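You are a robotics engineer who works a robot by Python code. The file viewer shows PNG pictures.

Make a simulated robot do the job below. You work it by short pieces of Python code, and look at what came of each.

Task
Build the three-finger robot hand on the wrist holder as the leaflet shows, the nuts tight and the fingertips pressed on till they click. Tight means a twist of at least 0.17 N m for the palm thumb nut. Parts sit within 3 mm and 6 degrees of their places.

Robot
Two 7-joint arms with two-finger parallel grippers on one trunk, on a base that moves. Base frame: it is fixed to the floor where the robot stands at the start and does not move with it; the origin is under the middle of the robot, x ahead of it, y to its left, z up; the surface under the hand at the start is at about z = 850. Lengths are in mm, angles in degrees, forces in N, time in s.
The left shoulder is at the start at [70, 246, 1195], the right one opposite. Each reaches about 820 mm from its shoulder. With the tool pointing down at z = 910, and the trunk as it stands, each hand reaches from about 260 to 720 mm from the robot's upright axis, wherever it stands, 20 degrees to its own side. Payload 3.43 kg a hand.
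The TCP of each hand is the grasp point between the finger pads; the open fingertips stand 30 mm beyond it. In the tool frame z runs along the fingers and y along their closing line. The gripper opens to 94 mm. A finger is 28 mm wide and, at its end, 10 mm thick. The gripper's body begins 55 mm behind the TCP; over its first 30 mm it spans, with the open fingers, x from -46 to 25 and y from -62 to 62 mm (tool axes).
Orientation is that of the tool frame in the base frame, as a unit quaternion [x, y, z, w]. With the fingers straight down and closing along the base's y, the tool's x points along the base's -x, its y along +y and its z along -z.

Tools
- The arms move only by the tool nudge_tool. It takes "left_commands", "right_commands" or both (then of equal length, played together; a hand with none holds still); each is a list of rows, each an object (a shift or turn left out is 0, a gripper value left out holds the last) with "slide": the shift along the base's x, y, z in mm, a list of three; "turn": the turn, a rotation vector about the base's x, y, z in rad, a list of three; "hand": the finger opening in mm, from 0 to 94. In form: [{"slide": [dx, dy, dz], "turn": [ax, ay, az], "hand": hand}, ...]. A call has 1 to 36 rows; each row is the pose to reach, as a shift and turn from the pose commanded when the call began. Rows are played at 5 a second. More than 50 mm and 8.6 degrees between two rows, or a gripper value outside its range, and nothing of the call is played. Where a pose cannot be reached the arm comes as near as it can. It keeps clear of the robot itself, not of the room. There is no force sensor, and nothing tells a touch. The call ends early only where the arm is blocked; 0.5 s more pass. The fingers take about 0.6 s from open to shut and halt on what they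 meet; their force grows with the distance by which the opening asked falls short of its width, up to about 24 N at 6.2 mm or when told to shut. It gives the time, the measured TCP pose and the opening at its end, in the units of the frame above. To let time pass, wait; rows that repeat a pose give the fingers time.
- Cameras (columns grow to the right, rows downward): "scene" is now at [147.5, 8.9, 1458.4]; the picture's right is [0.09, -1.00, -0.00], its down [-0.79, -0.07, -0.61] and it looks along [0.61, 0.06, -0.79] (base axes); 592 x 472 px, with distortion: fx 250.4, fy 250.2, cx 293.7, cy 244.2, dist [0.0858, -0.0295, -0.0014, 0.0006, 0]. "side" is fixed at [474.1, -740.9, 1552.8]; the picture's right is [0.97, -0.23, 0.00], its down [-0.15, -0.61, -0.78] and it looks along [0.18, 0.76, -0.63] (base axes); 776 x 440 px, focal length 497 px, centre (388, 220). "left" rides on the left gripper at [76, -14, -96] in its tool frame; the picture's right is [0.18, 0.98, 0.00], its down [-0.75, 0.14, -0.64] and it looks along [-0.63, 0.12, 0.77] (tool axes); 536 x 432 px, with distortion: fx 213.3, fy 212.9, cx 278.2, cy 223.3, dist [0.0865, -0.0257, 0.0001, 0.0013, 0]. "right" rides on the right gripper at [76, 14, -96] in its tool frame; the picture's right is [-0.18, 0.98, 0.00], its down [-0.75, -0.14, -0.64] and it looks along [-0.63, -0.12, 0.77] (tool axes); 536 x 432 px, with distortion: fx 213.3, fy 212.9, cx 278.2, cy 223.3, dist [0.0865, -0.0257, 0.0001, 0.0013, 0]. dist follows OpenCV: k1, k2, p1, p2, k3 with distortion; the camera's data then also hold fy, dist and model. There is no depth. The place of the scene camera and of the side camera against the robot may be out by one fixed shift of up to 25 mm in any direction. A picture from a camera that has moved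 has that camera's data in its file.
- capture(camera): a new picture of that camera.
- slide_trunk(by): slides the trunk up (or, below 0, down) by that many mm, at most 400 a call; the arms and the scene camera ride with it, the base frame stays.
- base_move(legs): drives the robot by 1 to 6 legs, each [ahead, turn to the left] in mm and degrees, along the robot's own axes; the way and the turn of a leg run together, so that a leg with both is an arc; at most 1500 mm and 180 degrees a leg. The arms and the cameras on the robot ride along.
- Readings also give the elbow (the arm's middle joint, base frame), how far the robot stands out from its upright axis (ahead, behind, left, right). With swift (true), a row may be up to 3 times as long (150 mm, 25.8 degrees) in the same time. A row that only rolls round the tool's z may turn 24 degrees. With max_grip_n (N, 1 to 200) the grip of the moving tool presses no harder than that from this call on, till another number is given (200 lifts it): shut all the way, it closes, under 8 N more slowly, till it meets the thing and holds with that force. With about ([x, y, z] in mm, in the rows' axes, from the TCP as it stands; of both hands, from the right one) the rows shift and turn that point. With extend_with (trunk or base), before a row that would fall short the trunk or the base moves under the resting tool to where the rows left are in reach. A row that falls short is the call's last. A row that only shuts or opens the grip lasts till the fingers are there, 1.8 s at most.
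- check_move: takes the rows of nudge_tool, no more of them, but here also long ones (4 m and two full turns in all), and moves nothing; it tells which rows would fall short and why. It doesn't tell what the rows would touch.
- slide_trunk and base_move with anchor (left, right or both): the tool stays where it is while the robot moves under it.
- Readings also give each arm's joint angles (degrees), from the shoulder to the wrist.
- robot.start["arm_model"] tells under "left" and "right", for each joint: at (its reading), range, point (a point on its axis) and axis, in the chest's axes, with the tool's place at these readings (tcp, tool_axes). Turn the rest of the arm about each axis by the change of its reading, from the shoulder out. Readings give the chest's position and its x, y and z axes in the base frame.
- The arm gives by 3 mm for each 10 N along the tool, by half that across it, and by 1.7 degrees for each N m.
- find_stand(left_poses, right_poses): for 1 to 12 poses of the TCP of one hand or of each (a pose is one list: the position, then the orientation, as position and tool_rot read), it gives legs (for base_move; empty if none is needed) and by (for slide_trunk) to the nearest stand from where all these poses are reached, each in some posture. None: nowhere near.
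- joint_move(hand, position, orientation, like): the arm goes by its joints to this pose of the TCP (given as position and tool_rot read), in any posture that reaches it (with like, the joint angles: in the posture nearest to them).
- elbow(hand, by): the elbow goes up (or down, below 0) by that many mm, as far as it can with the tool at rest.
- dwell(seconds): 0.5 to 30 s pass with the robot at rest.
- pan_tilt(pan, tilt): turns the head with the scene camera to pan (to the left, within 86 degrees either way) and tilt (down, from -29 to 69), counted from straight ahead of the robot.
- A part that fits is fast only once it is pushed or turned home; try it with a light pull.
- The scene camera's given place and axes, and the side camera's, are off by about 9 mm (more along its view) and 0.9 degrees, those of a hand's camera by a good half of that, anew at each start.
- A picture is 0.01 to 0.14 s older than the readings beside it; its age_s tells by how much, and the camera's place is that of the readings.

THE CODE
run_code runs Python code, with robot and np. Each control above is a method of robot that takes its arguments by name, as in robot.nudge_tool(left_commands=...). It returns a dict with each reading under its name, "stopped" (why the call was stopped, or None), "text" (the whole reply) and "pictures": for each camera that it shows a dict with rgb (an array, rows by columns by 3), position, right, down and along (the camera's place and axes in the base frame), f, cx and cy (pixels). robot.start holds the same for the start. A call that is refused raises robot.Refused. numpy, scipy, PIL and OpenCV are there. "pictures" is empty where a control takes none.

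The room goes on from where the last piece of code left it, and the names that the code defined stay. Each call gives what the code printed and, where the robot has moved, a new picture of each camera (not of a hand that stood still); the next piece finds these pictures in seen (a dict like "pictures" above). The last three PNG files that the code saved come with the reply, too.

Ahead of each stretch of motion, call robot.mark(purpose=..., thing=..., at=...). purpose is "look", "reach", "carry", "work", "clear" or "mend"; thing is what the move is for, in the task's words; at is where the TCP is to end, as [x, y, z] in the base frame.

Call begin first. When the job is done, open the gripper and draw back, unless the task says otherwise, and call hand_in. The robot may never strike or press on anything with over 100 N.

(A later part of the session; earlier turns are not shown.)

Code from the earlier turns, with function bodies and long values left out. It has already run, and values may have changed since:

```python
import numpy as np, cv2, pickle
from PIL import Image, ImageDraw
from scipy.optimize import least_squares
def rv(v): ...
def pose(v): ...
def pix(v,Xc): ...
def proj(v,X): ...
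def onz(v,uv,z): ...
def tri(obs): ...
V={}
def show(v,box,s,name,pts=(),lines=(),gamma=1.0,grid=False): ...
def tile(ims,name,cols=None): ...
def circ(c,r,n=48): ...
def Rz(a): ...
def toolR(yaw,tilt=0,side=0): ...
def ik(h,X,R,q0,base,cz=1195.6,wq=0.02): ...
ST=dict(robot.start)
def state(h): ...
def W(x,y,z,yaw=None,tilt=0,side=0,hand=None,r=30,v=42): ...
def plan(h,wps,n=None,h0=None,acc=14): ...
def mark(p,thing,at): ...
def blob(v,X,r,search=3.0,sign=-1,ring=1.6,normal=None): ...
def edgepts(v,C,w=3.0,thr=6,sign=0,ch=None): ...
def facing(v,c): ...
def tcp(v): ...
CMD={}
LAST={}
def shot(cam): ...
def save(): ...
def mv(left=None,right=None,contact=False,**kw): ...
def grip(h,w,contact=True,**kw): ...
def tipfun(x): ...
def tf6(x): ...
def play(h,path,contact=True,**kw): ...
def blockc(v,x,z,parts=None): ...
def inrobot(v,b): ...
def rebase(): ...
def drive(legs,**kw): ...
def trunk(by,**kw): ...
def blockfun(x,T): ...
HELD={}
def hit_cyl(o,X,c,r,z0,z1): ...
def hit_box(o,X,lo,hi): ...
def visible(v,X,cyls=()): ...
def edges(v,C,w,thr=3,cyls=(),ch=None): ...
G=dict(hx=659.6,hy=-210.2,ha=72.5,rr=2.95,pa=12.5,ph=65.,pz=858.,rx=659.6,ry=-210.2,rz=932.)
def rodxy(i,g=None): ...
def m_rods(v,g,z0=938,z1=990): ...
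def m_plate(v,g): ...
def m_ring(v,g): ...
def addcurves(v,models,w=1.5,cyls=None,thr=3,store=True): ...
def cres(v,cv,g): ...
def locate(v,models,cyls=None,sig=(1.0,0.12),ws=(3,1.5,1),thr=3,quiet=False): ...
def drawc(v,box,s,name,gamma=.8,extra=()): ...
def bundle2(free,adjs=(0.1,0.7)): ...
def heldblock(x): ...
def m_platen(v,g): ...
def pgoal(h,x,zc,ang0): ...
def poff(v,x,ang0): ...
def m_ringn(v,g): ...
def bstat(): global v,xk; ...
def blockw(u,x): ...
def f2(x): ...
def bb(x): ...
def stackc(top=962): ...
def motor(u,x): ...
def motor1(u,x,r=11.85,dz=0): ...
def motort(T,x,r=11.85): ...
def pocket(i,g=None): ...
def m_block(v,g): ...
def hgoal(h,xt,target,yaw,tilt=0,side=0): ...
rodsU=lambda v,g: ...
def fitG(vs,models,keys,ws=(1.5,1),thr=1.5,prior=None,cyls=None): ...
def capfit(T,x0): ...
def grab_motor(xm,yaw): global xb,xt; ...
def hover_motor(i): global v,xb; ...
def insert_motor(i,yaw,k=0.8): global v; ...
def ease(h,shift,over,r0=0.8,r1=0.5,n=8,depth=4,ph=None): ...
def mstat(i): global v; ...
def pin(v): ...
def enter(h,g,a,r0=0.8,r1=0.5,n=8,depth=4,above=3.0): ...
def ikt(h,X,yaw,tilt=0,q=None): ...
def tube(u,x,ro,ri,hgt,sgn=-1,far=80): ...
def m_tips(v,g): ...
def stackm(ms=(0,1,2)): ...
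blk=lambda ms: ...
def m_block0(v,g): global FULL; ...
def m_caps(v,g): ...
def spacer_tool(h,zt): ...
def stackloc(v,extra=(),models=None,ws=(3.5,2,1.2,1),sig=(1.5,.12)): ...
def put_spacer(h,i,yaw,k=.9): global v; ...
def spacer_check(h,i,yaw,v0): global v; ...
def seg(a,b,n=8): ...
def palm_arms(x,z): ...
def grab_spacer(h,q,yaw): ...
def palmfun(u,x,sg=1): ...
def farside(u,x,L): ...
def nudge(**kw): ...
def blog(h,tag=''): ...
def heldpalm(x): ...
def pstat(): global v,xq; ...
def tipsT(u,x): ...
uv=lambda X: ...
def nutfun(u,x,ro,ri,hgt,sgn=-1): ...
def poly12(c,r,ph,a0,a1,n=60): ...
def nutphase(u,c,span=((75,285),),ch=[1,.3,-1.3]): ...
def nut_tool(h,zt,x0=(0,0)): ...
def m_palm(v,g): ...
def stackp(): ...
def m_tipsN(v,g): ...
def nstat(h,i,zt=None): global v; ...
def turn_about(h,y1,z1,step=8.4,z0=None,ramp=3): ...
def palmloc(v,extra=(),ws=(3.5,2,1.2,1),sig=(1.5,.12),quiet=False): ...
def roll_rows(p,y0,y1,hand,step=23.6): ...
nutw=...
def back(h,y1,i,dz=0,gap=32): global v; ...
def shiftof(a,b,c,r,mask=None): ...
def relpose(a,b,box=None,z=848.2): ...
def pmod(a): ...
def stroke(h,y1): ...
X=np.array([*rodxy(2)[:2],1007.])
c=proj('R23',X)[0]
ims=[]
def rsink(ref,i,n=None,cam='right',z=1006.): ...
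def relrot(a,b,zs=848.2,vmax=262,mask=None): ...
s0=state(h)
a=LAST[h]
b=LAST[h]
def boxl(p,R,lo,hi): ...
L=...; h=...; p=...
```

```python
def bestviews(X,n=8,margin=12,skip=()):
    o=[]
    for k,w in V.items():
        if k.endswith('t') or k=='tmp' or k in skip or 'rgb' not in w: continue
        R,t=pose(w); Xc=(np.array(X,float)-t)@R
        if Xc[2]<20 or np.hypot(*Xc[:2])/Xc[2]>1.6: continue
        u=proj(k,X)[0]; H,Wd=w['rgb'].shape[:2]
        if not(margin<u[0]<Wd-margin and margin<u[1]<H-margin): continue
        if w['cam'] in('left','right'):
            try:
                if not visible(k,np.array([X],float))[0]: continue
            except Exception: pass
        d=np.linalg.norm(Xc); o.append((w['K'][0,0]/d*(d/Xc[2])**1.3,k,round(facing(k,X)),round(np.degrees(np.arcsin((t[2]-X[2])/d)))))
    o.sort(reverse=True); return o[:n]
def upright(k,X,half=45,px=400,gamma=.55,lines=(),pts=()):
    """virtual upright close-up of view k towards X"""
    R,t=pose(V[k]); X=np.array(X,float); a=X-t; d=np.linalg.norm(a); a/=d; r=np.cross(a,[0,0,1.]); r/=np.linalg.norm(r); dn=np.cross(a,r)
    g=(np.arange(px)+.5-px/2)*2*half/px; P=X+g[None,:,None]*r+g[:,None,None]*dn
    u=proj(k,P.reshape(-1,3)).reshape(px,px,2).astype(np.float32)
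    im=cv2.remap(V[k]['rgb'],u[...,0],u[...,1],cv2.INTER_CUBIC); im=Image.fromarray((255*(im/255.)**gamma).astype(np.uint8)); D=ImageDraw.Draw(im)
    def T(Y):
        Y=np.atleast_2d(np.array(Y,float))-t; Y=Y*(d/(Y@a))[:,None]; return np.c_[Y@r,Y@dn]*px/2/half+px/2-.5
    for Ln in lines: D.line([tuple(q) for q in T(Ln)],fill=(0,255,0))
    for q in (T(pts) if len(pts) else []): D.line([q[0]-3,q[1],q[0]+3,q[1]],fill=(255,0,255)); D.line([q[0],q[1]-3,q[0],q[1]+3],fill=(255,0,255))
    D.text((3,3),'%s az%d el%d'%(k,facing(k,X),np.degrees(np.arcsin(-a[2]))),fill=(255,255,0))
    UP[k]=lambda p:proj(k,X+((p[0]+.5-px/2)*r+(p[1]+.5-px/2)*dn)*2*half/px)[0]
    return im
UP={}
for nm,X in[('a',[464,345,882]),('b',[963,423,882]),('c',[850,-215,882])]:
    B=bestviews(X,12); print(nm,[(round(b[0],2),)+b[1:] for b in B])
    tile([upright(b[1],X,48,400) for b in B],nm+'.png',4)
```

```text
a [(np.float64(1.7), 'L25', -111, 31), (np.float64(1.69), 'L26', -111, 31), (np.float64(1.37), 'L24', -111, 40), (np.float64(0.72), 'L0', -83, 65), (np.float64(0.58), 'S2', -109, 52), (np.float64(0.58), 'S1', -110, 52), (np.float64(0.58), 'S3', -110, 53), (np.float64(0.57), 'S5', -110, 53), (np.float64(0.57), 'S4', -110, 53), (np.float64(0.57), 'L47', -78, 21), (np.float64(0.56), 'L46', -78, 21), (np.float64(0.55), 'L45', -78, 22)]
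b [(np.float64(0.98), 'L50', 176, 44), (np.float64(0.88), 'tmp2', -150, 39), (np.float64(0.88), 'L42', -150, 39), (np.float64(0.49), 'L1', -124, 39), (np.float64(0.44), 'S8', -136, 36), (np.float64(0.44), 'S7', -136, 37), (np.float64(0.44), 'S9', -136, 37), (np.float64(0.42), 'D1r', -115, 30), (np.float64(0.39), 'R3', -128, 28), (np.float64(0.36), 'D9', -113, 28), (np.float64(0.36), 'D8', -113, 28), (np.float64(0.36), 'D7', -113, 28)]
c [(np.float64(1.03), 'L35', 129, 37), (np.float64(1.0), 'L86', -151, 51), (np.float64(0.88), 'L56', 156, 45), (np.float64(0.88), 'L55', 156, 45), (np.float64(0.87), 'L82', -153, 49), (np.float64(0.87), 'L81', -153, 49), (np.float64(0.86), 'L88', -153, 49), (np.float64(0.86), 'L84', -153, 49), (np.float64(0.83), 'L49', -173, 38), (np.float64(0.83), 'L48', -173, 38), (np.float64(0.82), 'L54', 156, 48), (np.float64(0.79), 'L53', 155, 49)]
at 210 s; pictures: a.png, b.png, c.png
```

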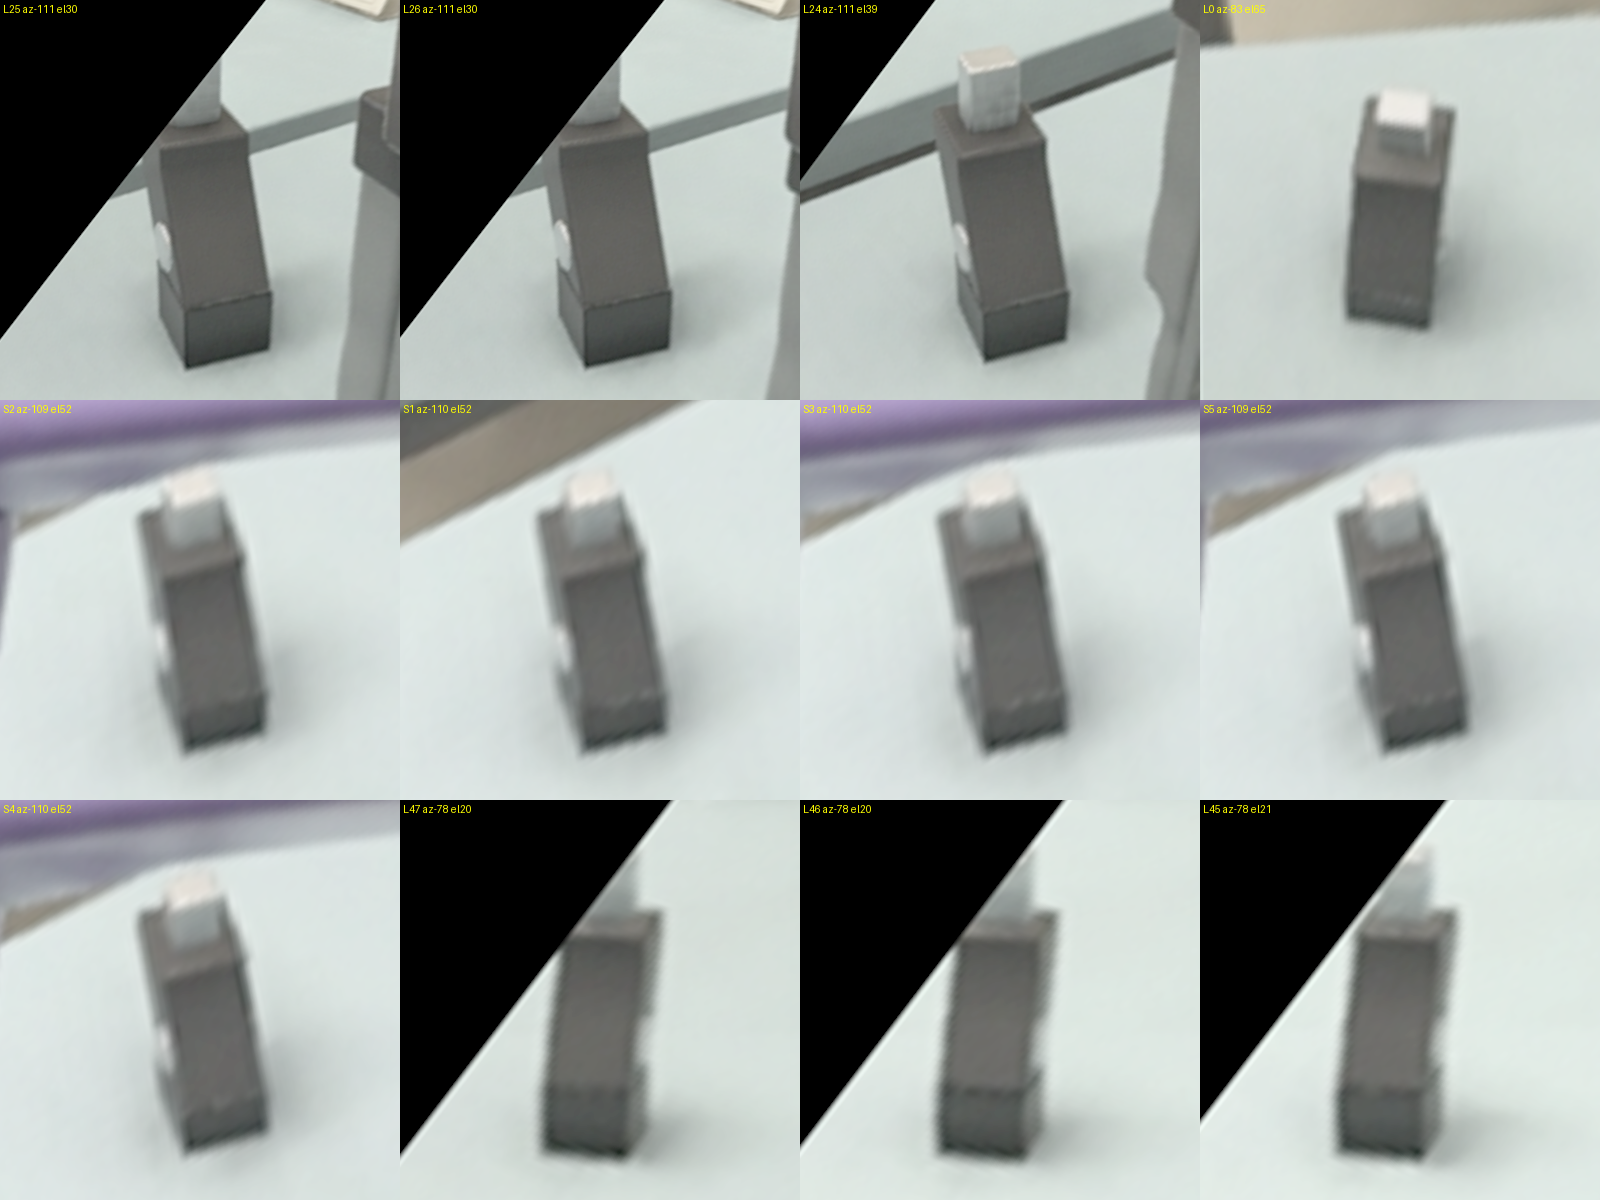

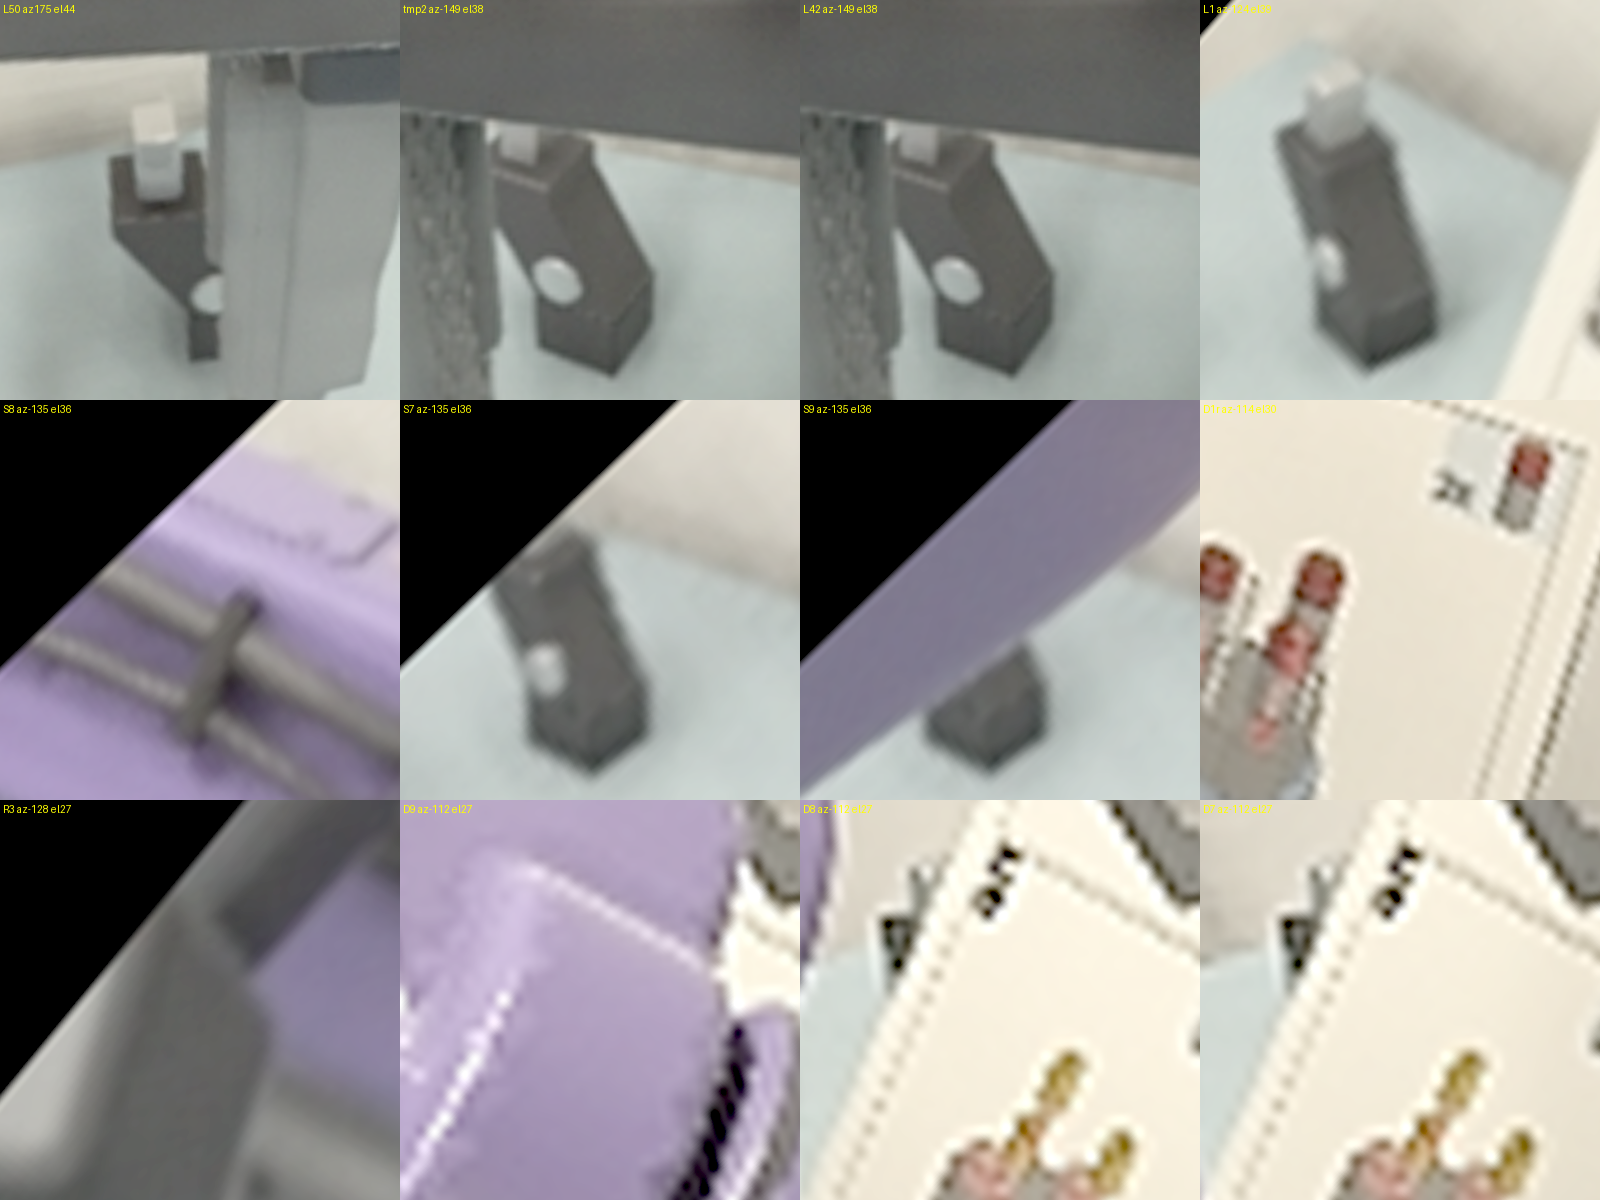

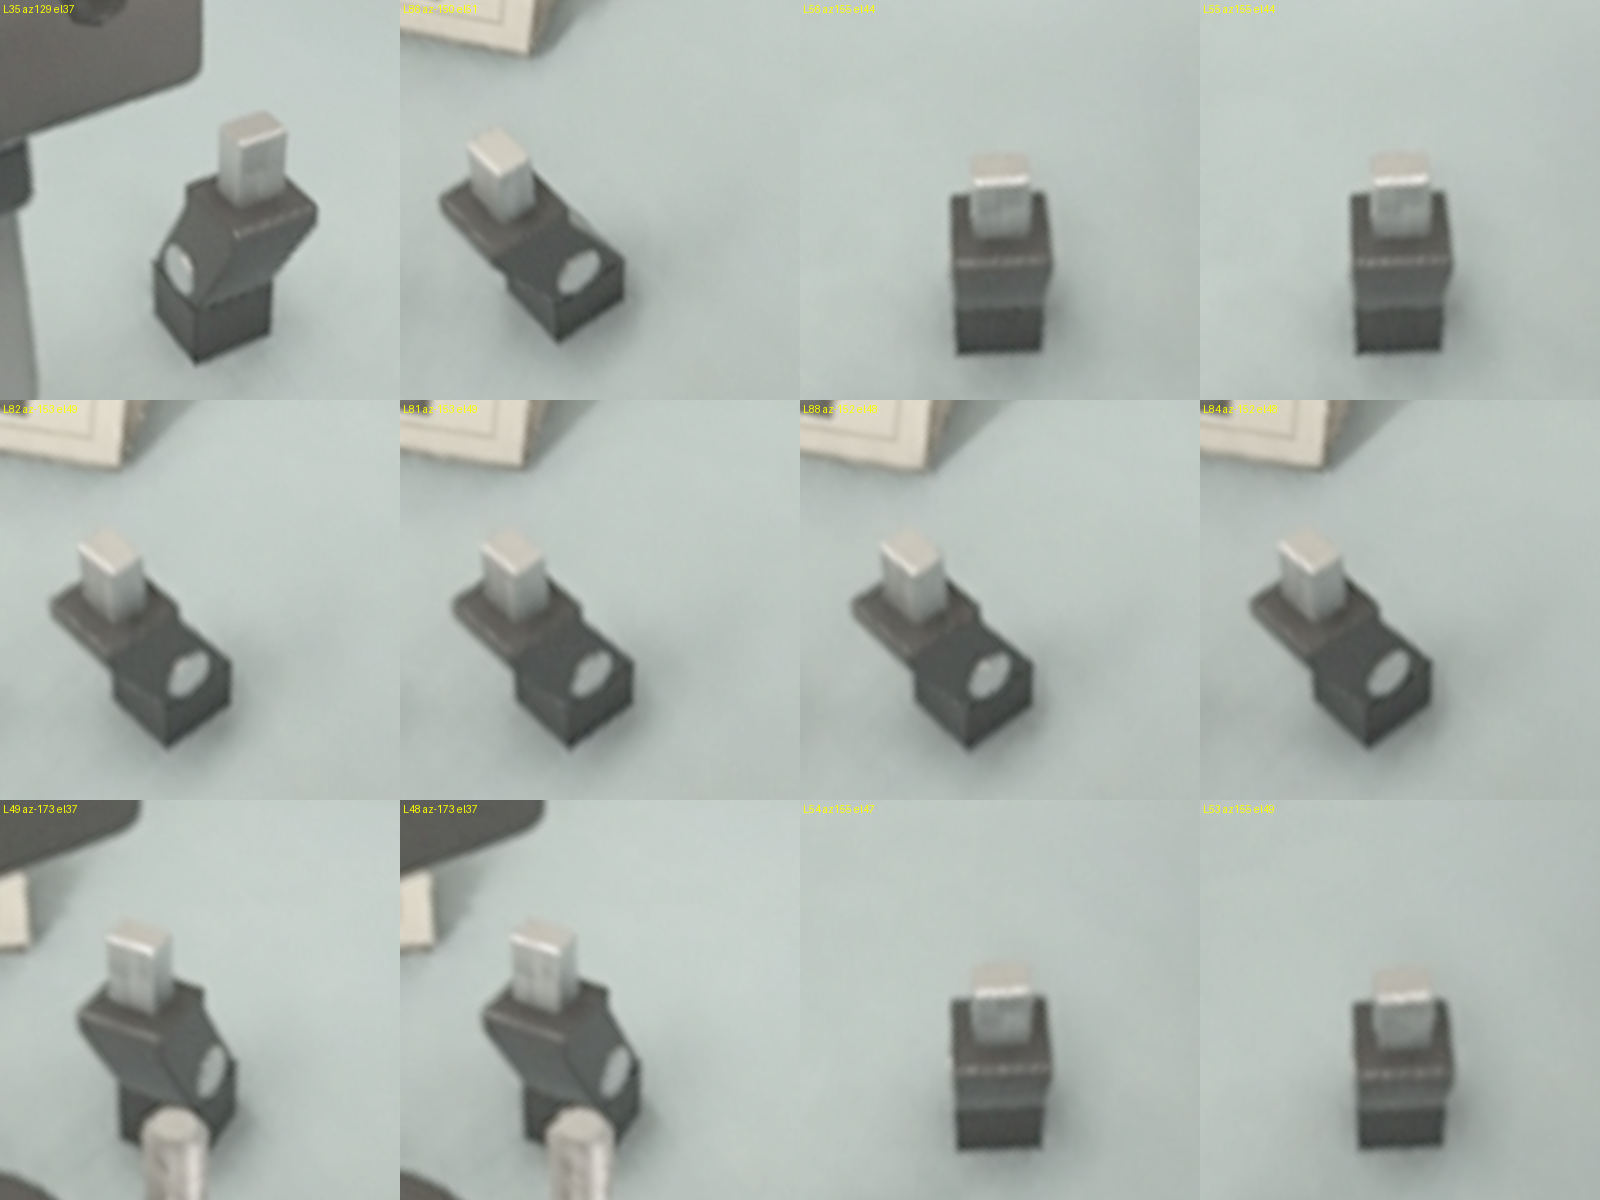

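```python
src='''
from scipy.spatial import ConvexHull
def prism(a0,b0,x0,z0,a1,b1,x1,z1):
    s=[(1,1),(-1,1),(-1,-1),(1,-1)]
    return np.array([[x0+i*a0,j*b0,z0] for i,j in s]+[[x1+i*a1,j*b1,z1] for i,j in s],float)
PE=[(0,1),(1,2),(2,3),(3,0),(4,5),(5,6),(6,7),(7,4),(0,4),(1,5),(2,6),(3,7)]
def root_parts(m):
    return [(prism(m['a'],m['b'],0,0,m['a'],m['b'],0,m['hf']),[0,1,2,3,8,9,10,11]),
            (prism(m['a'],m['b'],0,m['hf'],m['a2'],m['b'],m['s'],m['ht']),[0,2,8,9,10,11][2:]+[1,3]),
            (prism(m['a2'],m['b'],m['s'],m['ht'],m['a2'],m['b'],m['s'],m['H']),[4,5,6,7]),
            (prism(m['pa'],m['pb'],m['ps'],m['H'],m['pa'],m['pb'],m['ps'],m['Hp']),[4,5,6,7,8,9,10,11])]
def pose_of(x):
    """x = [x,y,z,lean direction,(tilt x,tilt y)]"""
    R=Rz(x[3])
    if len(x)>4: R=rv([np.radians(x[4]),np.radians(x[5]),0])@R
    return R,np.array(x[:3],float)
def wire(parts,R,t,n=9):
    f=np.linspace(.12,.88,n)[:,None]; return [(P[PE[e][0]]*(1-f)+P[PE[e][1]]*f)@R.T+t for P,E in parts for e in E]
def hidden(o,X,parts,R,t,shr=.35):
    ol=(o-t)@R; Xl=(X-t)@R; bad=np.zeros(len(X),bool)
    for P,_ in parts:
        eq=ConvexHull(P).equations; n,d=eq[:,:3],eq[:,3]+shr
        a=n@ol+d; b=(Xl-ol)@n.T
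        with np.errstate(divide='ignore',invalid='ignore'): tt=-a/b
        lo=np.where(b<0,tt,0).max(1); hi=np.where(b>0,tt,1).min(1); bad|=np.maximum(lo,0)<np.minimum(hi,1)
    return bad
def vis_any(v,X,cyls=()):
    w=V[v]
    if v.endswith('t'):
        o=pose(w)[1]; g=V[v[:-1]]['gap']/2; bad=np.zeros(len(X),bool)
        for s in(1,-1):
            for (y0,y1,z0,z1) in[(g+.7,g+12,10,31),(g+.7,g+18,-60,16)]: bad|=hit_box(o,X,[-15,min(s*y0,s*y1),z0],[15,max(s*y0,s*y1),z1])
        bad|=hit_box(o,X,[-26,-55,-140],[26,55,-54]); return ~bad
    return visible(v,X,cyls)
def fitwire(fun,x0,ws=(2.5,1.5,1),thr=3,prior=None,cyls=(),gam=True,fs=.35):
    """fun(x) -> list of (view, parts, R, t, extra curves); fits x to the visible edges"""
    x0=np.array(x0,float); x=x0.copy()
    for w in ws:
        E=[]
        for v,parts,R,t,ex in fun(x):
            o=pose(V[v])[1]; Cs=wire(parts,R,t)+list(ex); X=np.vstack(Cs); ok=~hidden(o,X,parts,R,t)&vis_any(v,X,cyls)
            e=[edgepts(v,C,w,thr) for C in Cs]; E.append((np.vstack([q[0] for q in e]),np.vstack([q[1] for q in e]),ok&np.concatenate([q[2] for q in e])))
        def f(y):
            r=[((proj(v,np.vstack(wire(parts,R,t)+list(ex)))-e[0])*e[1]).sum(1)[e[2]] for (v,parts,R,t,ex),e in zip(fun(y),E)]
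            if prior is not None: r.append((y-x0)*prior)
            return np.concatenate(r)
        s=least_squares(f,x,loss='cauchy',f_scale=fs); x=s.x
    global FITSD
    try: FITSD=np.sqrt(np.diag(np.linalg.inv(s.jac.T@s.jac)))*.35
    except Exception: FITSD=None
    return x,round(float(np.median(np.abs(s.fun))),2),len(s.fun)
def vislines(v,parts,R,t,ex=()):
    o=pose(V[v])[1]; L=[]
    for C in wire(parts,R,t,15)+list(ex):
        ok=~hidden(o,C,parts,R,t)
        if ok.sum()>1: L.append(C[ok])
    return L
'''
open('lib12.py','w').write(src); exec(src)
P={}
for nm,ob in dict(b_pp=[('L35',(270,335)),('L56',(242,352)),('L86',(159,342))],b_pm=[('L35',(197,362)),('L56',(157,354)),('L86',(108,293))],
   f_pp=[('L35',(272,280)),('L86',(158,300)),('L56',(244,306))],t_pp=[('L35',(317,207)),('L86',(97,240)),('L56',(253,260))],t_pm=[('L35',(235,231)),('L86',(41,200)),('L56',(153,263))],
   p_pp=[('L35',(288,125)),('L86',(103,173)),('L56',(230,177))],p_pm=[('L35',(233,140)),('L86',(67,148)),('L56',(170,179))]).items():
    P[nm],e=tri([(k,UP[k](p)) for k,p in ob]); print(nm,P[nm],e.round(1))
```

```text
b_pp [ 827.78 -216.02  849.42] [-0.2 -0.5  0.7  0.1  0.1 -0.2]
b_pm [ 834.94 -196.64  849.91] [-0.2 -1.   0.3  0.2 -0.7  0.2]
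f_pp [ 828.07 -216.08  867.26] [-0.2 -0.5  0.3 -0.3  1.   0.4]
t_pp [ 814.24 -210.06  900.47] [-0.2  0.5  1.8 -1.3  1.7  0.3]
t_pm [ 820.63 -191.36  900.66] [-0.1 -1.4 -0.8  0.4  0.4  0.5]
p_pp [ 821.09 -208.51  918.1 ] [-0.2 -0.6 -0.1 -0.1  0.6  0.2]
p_pm [ 825.33 -197.05  917.67] [-0.6 -2.  -1.8  0.6  0.5 -0.2]
at 210 s; pictures: none, as the robot has not moved
```

```python
RM=dict(a=10,b=10,hf=17.5,a2=11,s=17,ht=50,H=52,pa=4.5,pb=6.5,ps=17,Hp=69)
RV={1:['L24','L26','L0','S2'],2:['L50','L42','L1'],3:['L35','L86','L56','L88','L49','L53']}
ZT=848.6
RP={1:[464,335,ZT,88],2:[966,410,ZT,90],3:[841,-210,ZT,159]}
print('r1 corners',onz('L24',proj('L24',[464,345,882])[0],882))
upright('L24',[464,345,882],48,400); q=[onz('L24',UP['L24'](p),ZT) for p in[(187,360),(267,341),(159,309)]]; print(q)
RP[1][:2]=((q[1]+q[2])/2)[:2]; d=q[1]-q[0]; RP[1][3]=np.degrees(np.arctan2(d[1],d[0]))+90
upright('L42',[963,423,882],48,400); q=[onz('L42',UP['L42'](p),ZT) for p in[(213,376),(253,324),(140,346)]]; print(q)
RP[2][:2]=((q[1]+q[2])/2)[:2]; d=q[2]-q[0]; RP[2][3]=np.degrees(np.arctan2(d[1],d[0])); print(RP)
keys=list(RM); allv=[(i,v) for i in RV for v in RV[i]]
def fun(x):
    m=dict(zip(keys,x[:len(keys)])); parts=root_parts(m); o=[]; n0=len(keys)
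    for j,(i,v) in enumerate(allv):
        R,t=pose_of(x[n0+4*(i-1):n0+4*i]); o.append((v,parts,R,t+x[n0+12+3*j:n0+15+3*j],[]))
    return o
x0=np.r_[list(RM.values()),RP[1],RP[2],RP[3],np.zeros(3*len(allv))]
pr=np.r_[[.1]*len(keys),[.02,.02,.5,.02]*3,[.6]*(3*len(allv))]
x,res,n=fitwire(fun,x0,ws=(3,2,1.2,1),thr=2,prior=pr)
print(res,n,{k:(round(a,2),round(b,2)) for k,a,b in zip(keys,x.tolist(),FITSD.tolist())}); print(x[len(keys):len(keys)+12].reshape(3,4)); print(x[len(keys)+12:].reshape(-1,3).round(1).tolist())
tile([upright(v,t+R@[8,0,35],48,400,lines=vislines(v,parts,R,t)) for v,parts,R,t,ex in fun(x)],'a.png',5)
```

```text
r1 corners [464. 345. 882.]
[array([453.28, 326.13, 848.6 ]), array([474.14, 324.49, 848.6 ]), array([452.54, 344.7 , 848.6 ])]
[array([941.98, 407.08, 848.6 ]), array([962.23, 406.88, 848.6 ]), array([941.47, 427.56, 848.6 ])]
{1: [np.float64(463.3402633777885), np.float64(334.5944027792307), 848.6, np.float64(85.50482423910874)], 2: [np.float64(951.8465964971051), np.float64(417.22235943688645), 848.6, np.float64(91.44247158682246)], 3: [841, -210, 848.6, 159]}
0.2 1896 {'a': (10.67, 0.05), 'b': (10.76, 0.03), 'hf': (18.0, 0.1), 'a2': (10.53, 0.07), 's': (16.12, 0.08), 'ht': (47.51, 0.37), 'H': (50.74, 0.13), 'pa': (4.42, 0.04), 'pb': (5.79, 0.04), 'ps': (16.09, 0.06), 'Hp': (68.28, 0.14)}
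[[ 463.35  335.15  849.06   87.82]
 [ 951.84  417.33  848.23   91.02]
 [ 841.24 -210.29  848.68  158.85]]
[[-0.3, -0.1, 0.2], [-0.1, -0.3, 0.3], [0.4, 0.5, -0.2], [0.1, 0.0, -0.0], [-0.2, -0.3, -0.4], [-0.0, 0.6, -0.1], [0.2, -0.1, 0.1], [1.0, 0.2, 0.5], [0.2, 0.7, 0.1], [-0.3, 0.2, 0.0], [0.2, -1.4, -0.1], [-0.3, -0.3, -0.3], [-0.1, -0.2, -0.0]]
at 210 s; pictures: a.png
```

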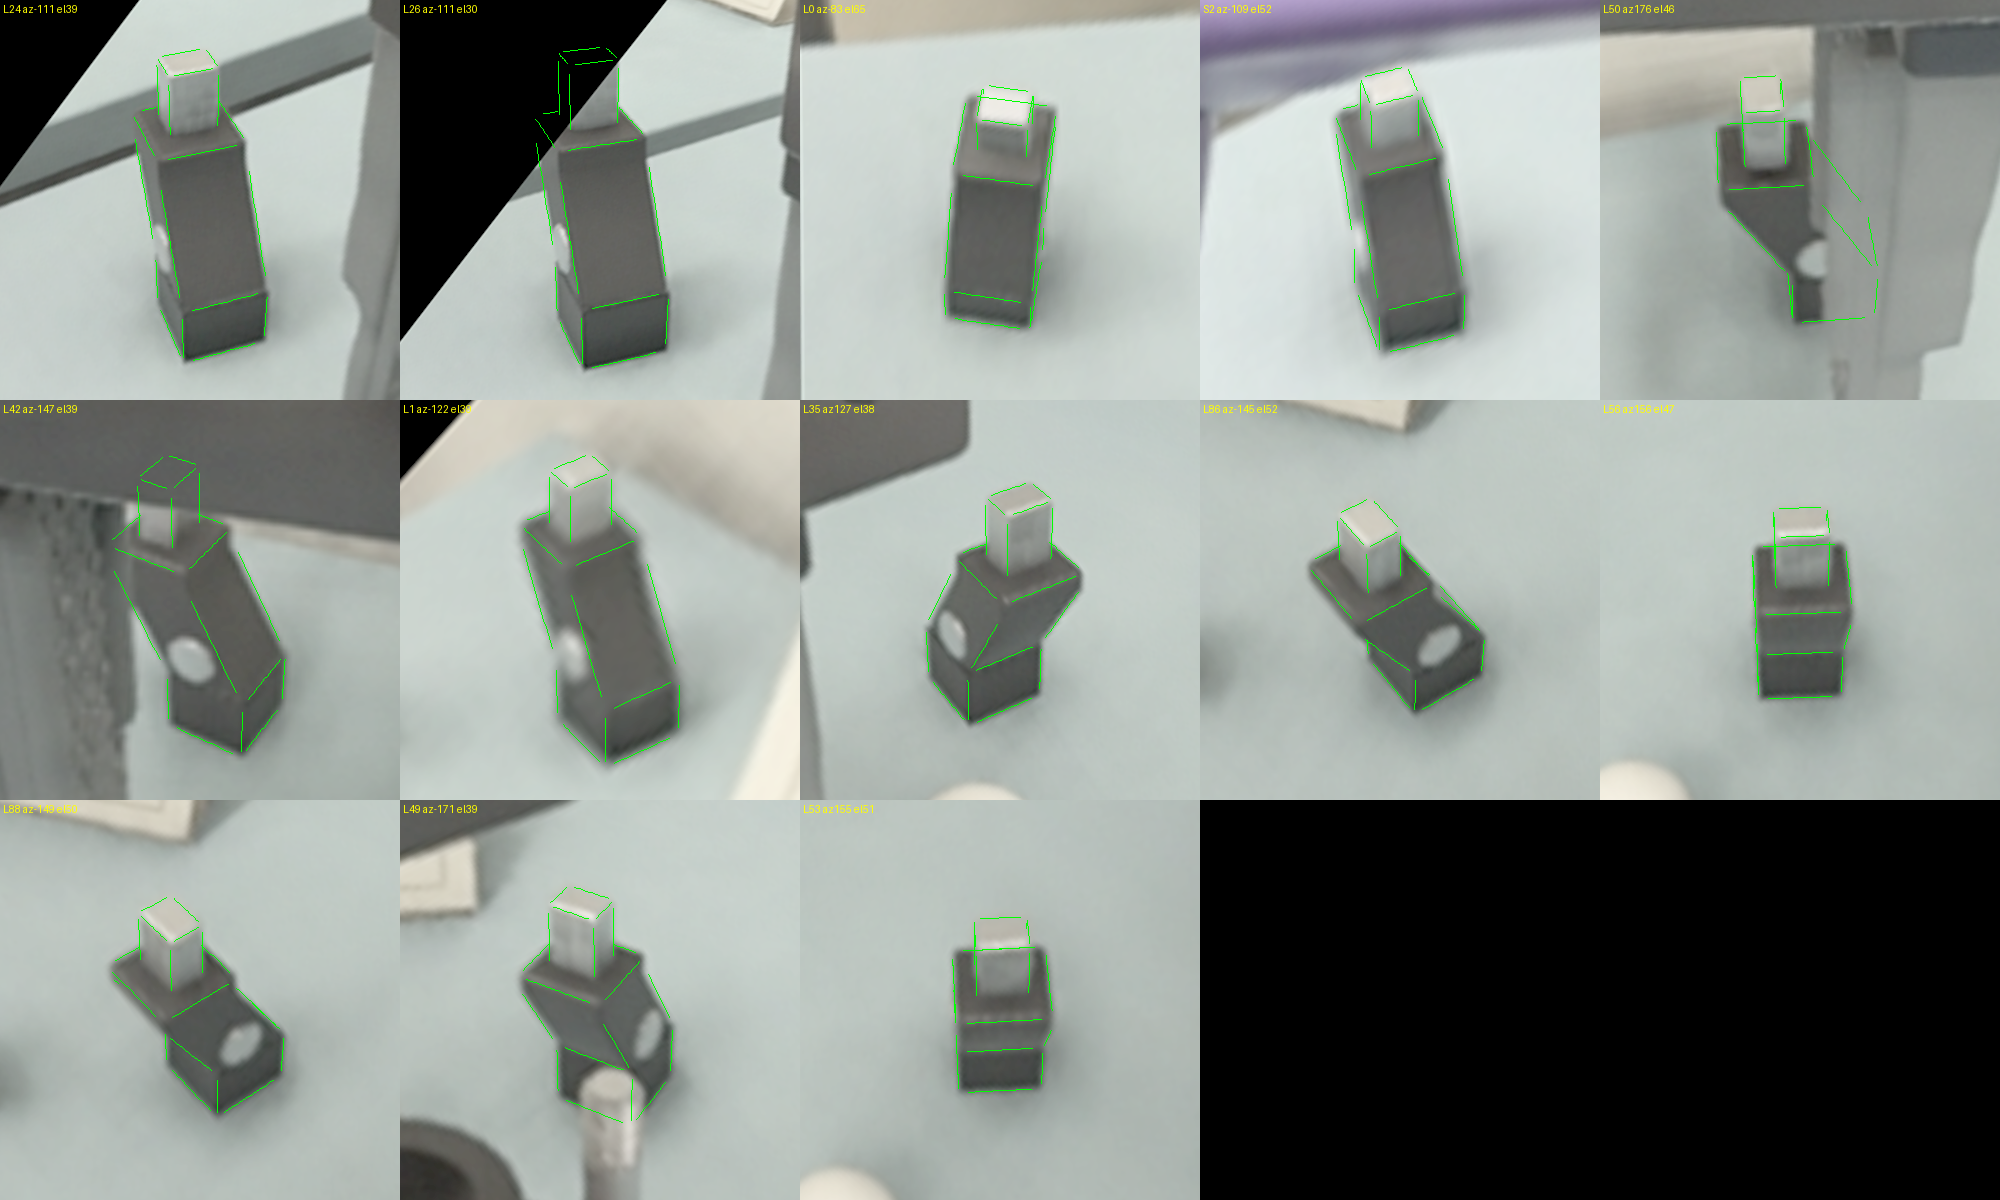

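```python
RM.update(zip(keys,x[:len(keys)].tolist())); RP={i+1:x[len(keys)+4*i:len(keys)+4*i+4].copy() for i in range(3)}
src='''
EU=np.array([0.976,0.216,0]); EU/=np.linalg.norm(EU); EV=np.array([-EU[1],EU[0],0])
def uvz(u,v,z): return u*EU+v*EV+[0,0,z]
def boxpts(lo,hi,st=9):
    g=[np.linspace(a,b,max(2,int((b-a)/st)+2)) for a,b in zip(lo,hi)]; P=np.stack(np.meshgrid(*g),-1).reshape(-1,3)
    return P[((P==np.array(lo))|(P==np.array(hi))).any(1)]
def handpts(h,gap):
    g=gap/2; sy=-14 if h=='left' else 14
    F=[boxpts([-14,g,14],[14,g+10,30],4),boxpts([-14,g,-55],[14,g+15,14],5)]; F+=[f*[1,-1,1] for f in F]
    B=[boxpts([-25,-53,-92],[25,53,-55]),boxpts([-46,-22,-98],[-25,22,-56]),boxpts([62,sy-20,-122],[104,sy+20,-80]),boxpts([30,sy-8,-128],[80,sy+8,-108])]
    B+=[circ([0,0,z],35,16) for z in(-100,-120,-140)]
    return np.vstack(F),np.vstack(B)
from scipy.spatial import cKDTree
def leaflet_pts():
    f=np.linspace(0,1,30); return np.array([uvz(850+140*a,v_,848+264*a) for a in f for v_ in np.linspace(-357,72,45)]+[uvz(u_,v_,850) for u_ in np.linspace(850,1035,16) for v_ in np.linspace(-357,72,30)])
def ball(c,r): 
    k=np.arange(80)+.5; ph=np.arccos(1-2*k/80); th=np.pi*(1+5**.5)*k; return np.array(c,float)+r*np.c_[np.cos(th)*np.sin(ph),np.sin(th)*np.sin(ph),np.cos(ph)]
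def partpts(parts,x):
    R,t=pose_of(x); return np.vstack([np.linspace(P[a],P[b],8) for P,_ in parts for a,b in PE+[(4,6),(5,7)]])@R.T+t
OBST={}
def clear(h,path,skip=(),q0=None,base=None,arm=True,cz=None,held=None):
    out={}; q=np.array(ST[h+'_joint angles'] if q0 is None else q0,float); base=ST['robot x, y, heading'] if base is None else base; cz=cz or ST['chest position'][2]
    T={k:cKDTree(P) for k,P in OBST.items() if k not in skip}; Q=[]
    def put(k,d,i):
        if k not in out or d<out[k][0]: out[k]=(round(float(d),1),i)
    for i,s in enumerate(path):
        R=toolR(*s[3:6]); F,B=handpts(h,s[6]); P=np.vstack([F,B]+([held] if held is not None else []))@R.T+s[:3]
        put('wall',(1110-P@EU).min(),i); put('table',P[:,2].min()-848.2,i)
        for k,t in T.items(): put(k,t.query(P)[0].min(),i)
        if arm:
            q,e,pts=ik(h,s[:3],R,q,base,cz); Q.append(np.r_[q,e]); wr=s[:3]-190*R[:,2]; A=np.linspace(pts[3],wr,14); rad=np.r_[[52]*3,[42]*9,58,62]
            put('arm-wall',(1110-A@EU-rad).min(),i)
            for k,t in T.items(): put('arm-'+k,(t.query(A)[0]-rad).min(),i)
    print({k:v_ for k,v_ in out.items() if v_[0]<60})
    if arm: print('q end',Q[-1].round(0),'max ik err',round(max(a[7] for a in Q),1))
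'''
open('lib13.py','w').write(src); exec(src)
WT={1:[761,409,874.5],2:[773,48,874.5],3:[797,-154,874.5]}
OBST.update(leaflet=leaflet_pts(),stack=np.vstack([circ([G['hx'],G['hy'],z],r,40) for z,r in[(1005,62),(990,72),(1005,42),(1005,20),(930,50),(858,90)]]))
for i in RP: OBST['root%d'%i]=partpts(root_parts(RM),RP[i])
for i in WT: OBST['w%d'%i]=ball(WT[i],12.5)
nR=np.array([1009.5,353,857.2]); yw,tl=-15,18
g=hgoal('left',[0,0,26.6],nR,yw,tl); az=toolR(yw,tl)[:,2]; hv=g-38*az+[0,0,8]; print(g,hv,uv(hv))
s0=state('left')
L_=[W(s0[0],s0[1],1075,-32,r=25,hand=40),W(700,120,1060,-22,5,r=120),W(*uvz(850,175,1010),-17,14,r=70),W(*(hv-25*az+[0,0,10]),yw,tl,r=25,v=30),W(*hv,yw,tl,v=10)]
path=plan('left',L_); print(len(path)); clear('left',np.vstack([path,[[*g,yw,tl,0,40]]]))
r=mv(left=L_,check=True)
B=bestviews([1009.5,353,861],8); print([(round(b[0],2),)+b[1:] for b in B]); tile([upright(b[1],[1009.5,353,861],70,400,lines=[circ([1009.5,353,861.7],11.3),np.array([uvz(1110,60,848.2),uvz(1110,220,848.2)])]) for b in B],'a.png',4)
```

```text
[1001.56  355.13  882.5 ] [990.22 358.17 926.64] [1044.  136.  927.]
26
{'wall': (21.5, 26), 'table': (1.4, 26), 'leaflet': (29.5, 20), 'stack': (0.7, 0), 'root2': (24.6, 26), 'arm-wall': (45.5, 26), 'arm-leaflet': (29.0, 25)}
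q end [109.  78.  39.  64. -53. -54.   2.   0.] max ik err 8.2
26 rows; every row is in reach
[(np.float64(0.44), 'D1r', -118, 32), (np.float64(0.43), 'L1', -133, 42), (np.float64(0.39), 'S8', -142, 38), (np.float64(0.39), 'S7', -142, 38), (np.float64(0.39), 'S9', -142, 38), (np.float64(0.37), 'D9', -116, 29), (np.float64(0.37), 'D8', -116, 29), (np.float64(0.37), 'D7', -116, 29)]
at 210 s; pictures: scene, side, a.png
```

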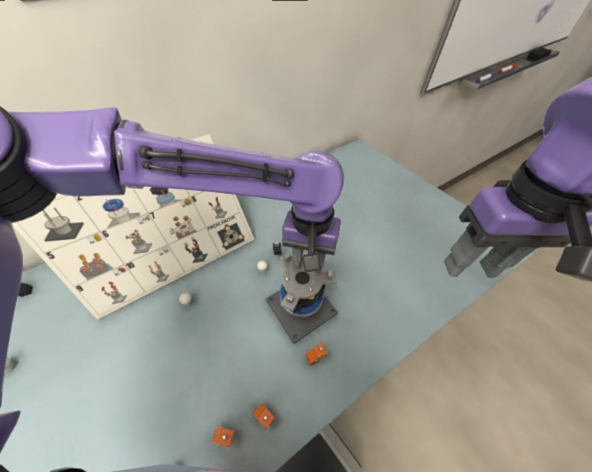

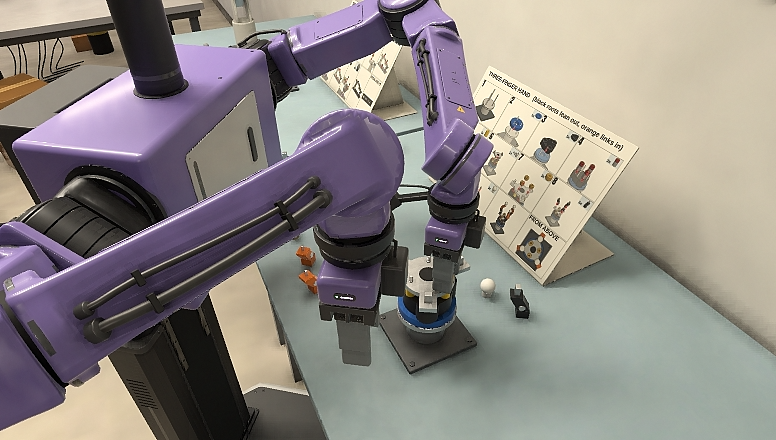

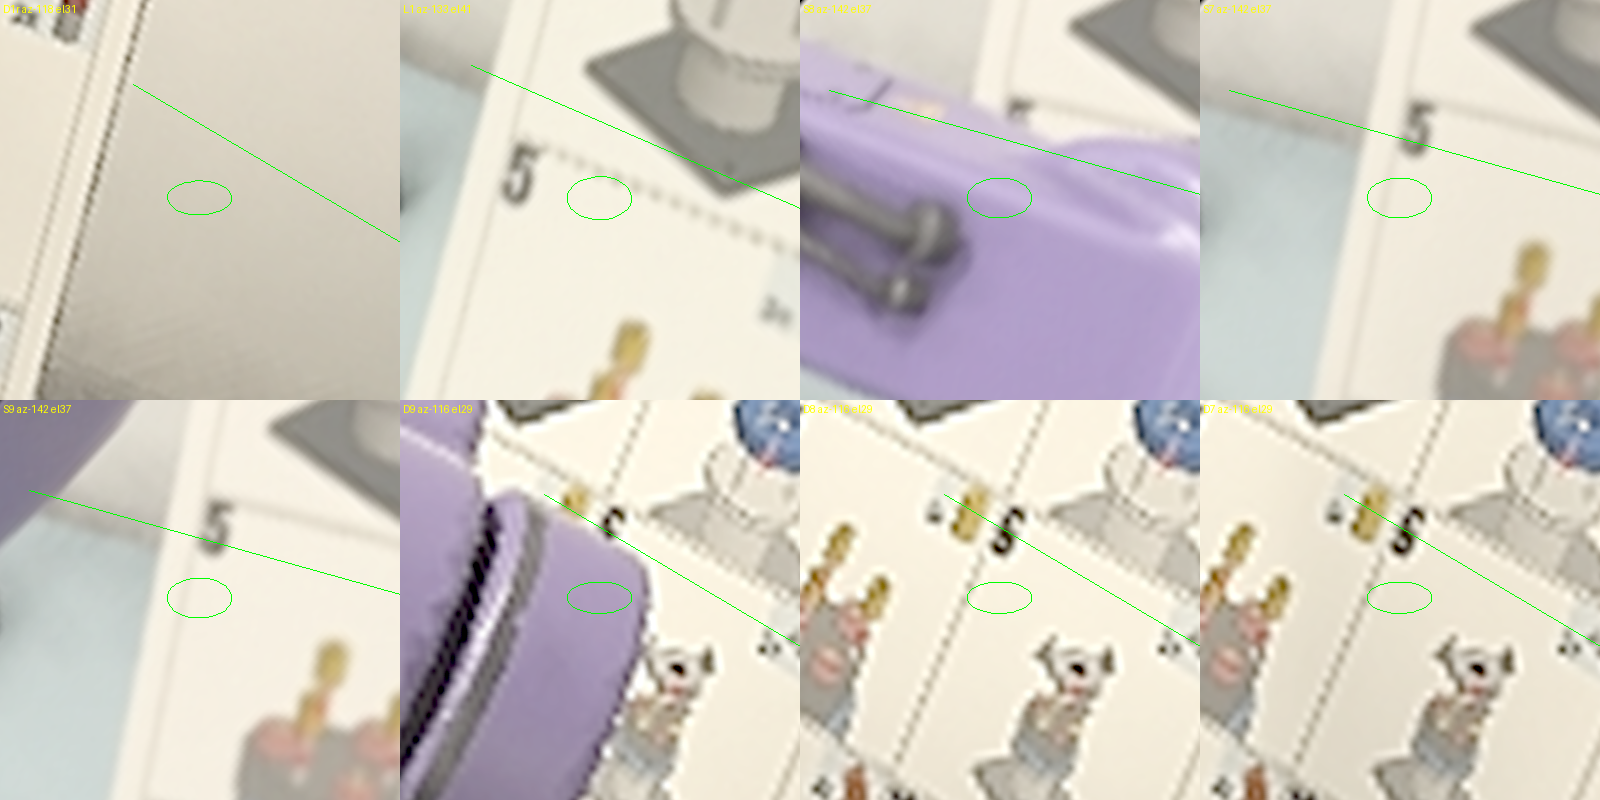

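```python
X=np.array([1009.5,353,861.]); o=[]
for k,w in V.items():
    if k.endswith('t') or w['cam']!='left': continue
    R,t=pose(w); Xc=(X-t)@R
    if Xc[2]<20 or np.hypot(*Xc[:2])/Xc[2]>1.6: continue
    u=proj(k,X)[0]
    if 5<u[0]<530 and 5<u[1]<427:
        c=w['rgb'][int(u[1])-3:int(u[1])+4,int(u[0])-3:int(u[0])+4].reshape(-1,3).astype(int); y=(c[:,0]-c[:,2]).max()
        if y>50: o.append((np.linalg.norm(Xc),k))
o.sort(); print(o)
tile([upright(k,X,90,500,lines=[circ([1009.5,353,861.7],11.3),np.array([uvz(1110,60,848.2),uvz(1110,220,848.2)]),np.array([uvz(850,72,848),uvz(990,72,1112)]),np.array([uvz(850,72,848),uvz(1035,72,848)])]) for _,k in o[:6]],'a.png',3)
```

```text
[(np.float64(283.76833421243305), 'L50'), (np.float64(710.352687149454), 'L0')]
at 210 s; pictures: a.png
```

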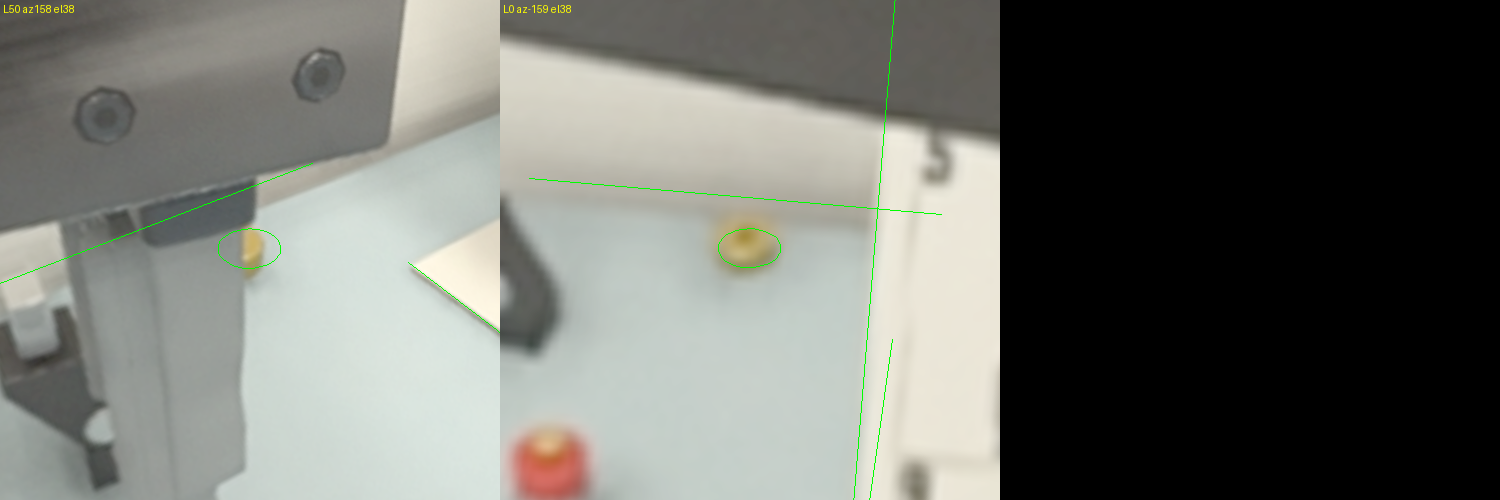

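```python
nR=np.array([1014,357.5,857.2]); yw,tl=-10,20
g=hgoal('left',[0,0,26.9],nR,yw,tl); az=toolR(yw,tl)[:,2]; hv=g-34*az+[0,0,4]; print(g,hv,uv(hv))
s0=state('left')
L_=[W(s0[0],s0[1],1075,-32,r=25,hand=34),W(700,120,1060,-20,6,r=120),W(*uvz(850,180,1005),-12,16,r=70),W(*(hv-25*az+[0,0,10]),yw,tl,r=25,v=30),W(*hv,yw,tl,v=10)]
path=plan('left',L_); print(len(path)); clear('left',np.vstack([path[2:],[[*g,yw,tl,0,34]]]))
mark('reach','palm thumb nut 2',g)
mv(left=L_); v=LAST['left']; print(ST['left_elbow'],uv(ST['left_elbow']))
show(v,(120,60,440,300),4,'a.png',gamma=.8,lines=[circ([*nR[:2],861.7],11.3),np.array([uvz(1098,v_,848.2) for v_ in range(40,240,10)])])
```

```text
[1004.94  359.1   882.48] [993.49 361.12 918.43] [1048.  138.  918.]
26
{'wall': (19.2, 24), 'table': (1.3, 24), 'leaflet': (32.9, 18), 'stack': (35.7, 2), 'root2': (20.5, 24), 'arm-wall': (49.3, 24), 'arm-leaflet': (29.0, 23)}
q end [103.  80.  49.  65. -59. -53.   9.   0.] max ik err 11.5
L94  [993.94 362.4  917.85 -10.13  19.99  -0.16] dev [ 0.5   1.41 -0.63] [-0.16  0.04 -0.21] gap 33.5 q [138  82  16  71 -58 -56  11] cz 1198.4 t 216.1
[613.2, 386.8, 1217.4] [ 682.  245. 1217.]
at 216 s; pictures: scene, left, side, a.png
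```

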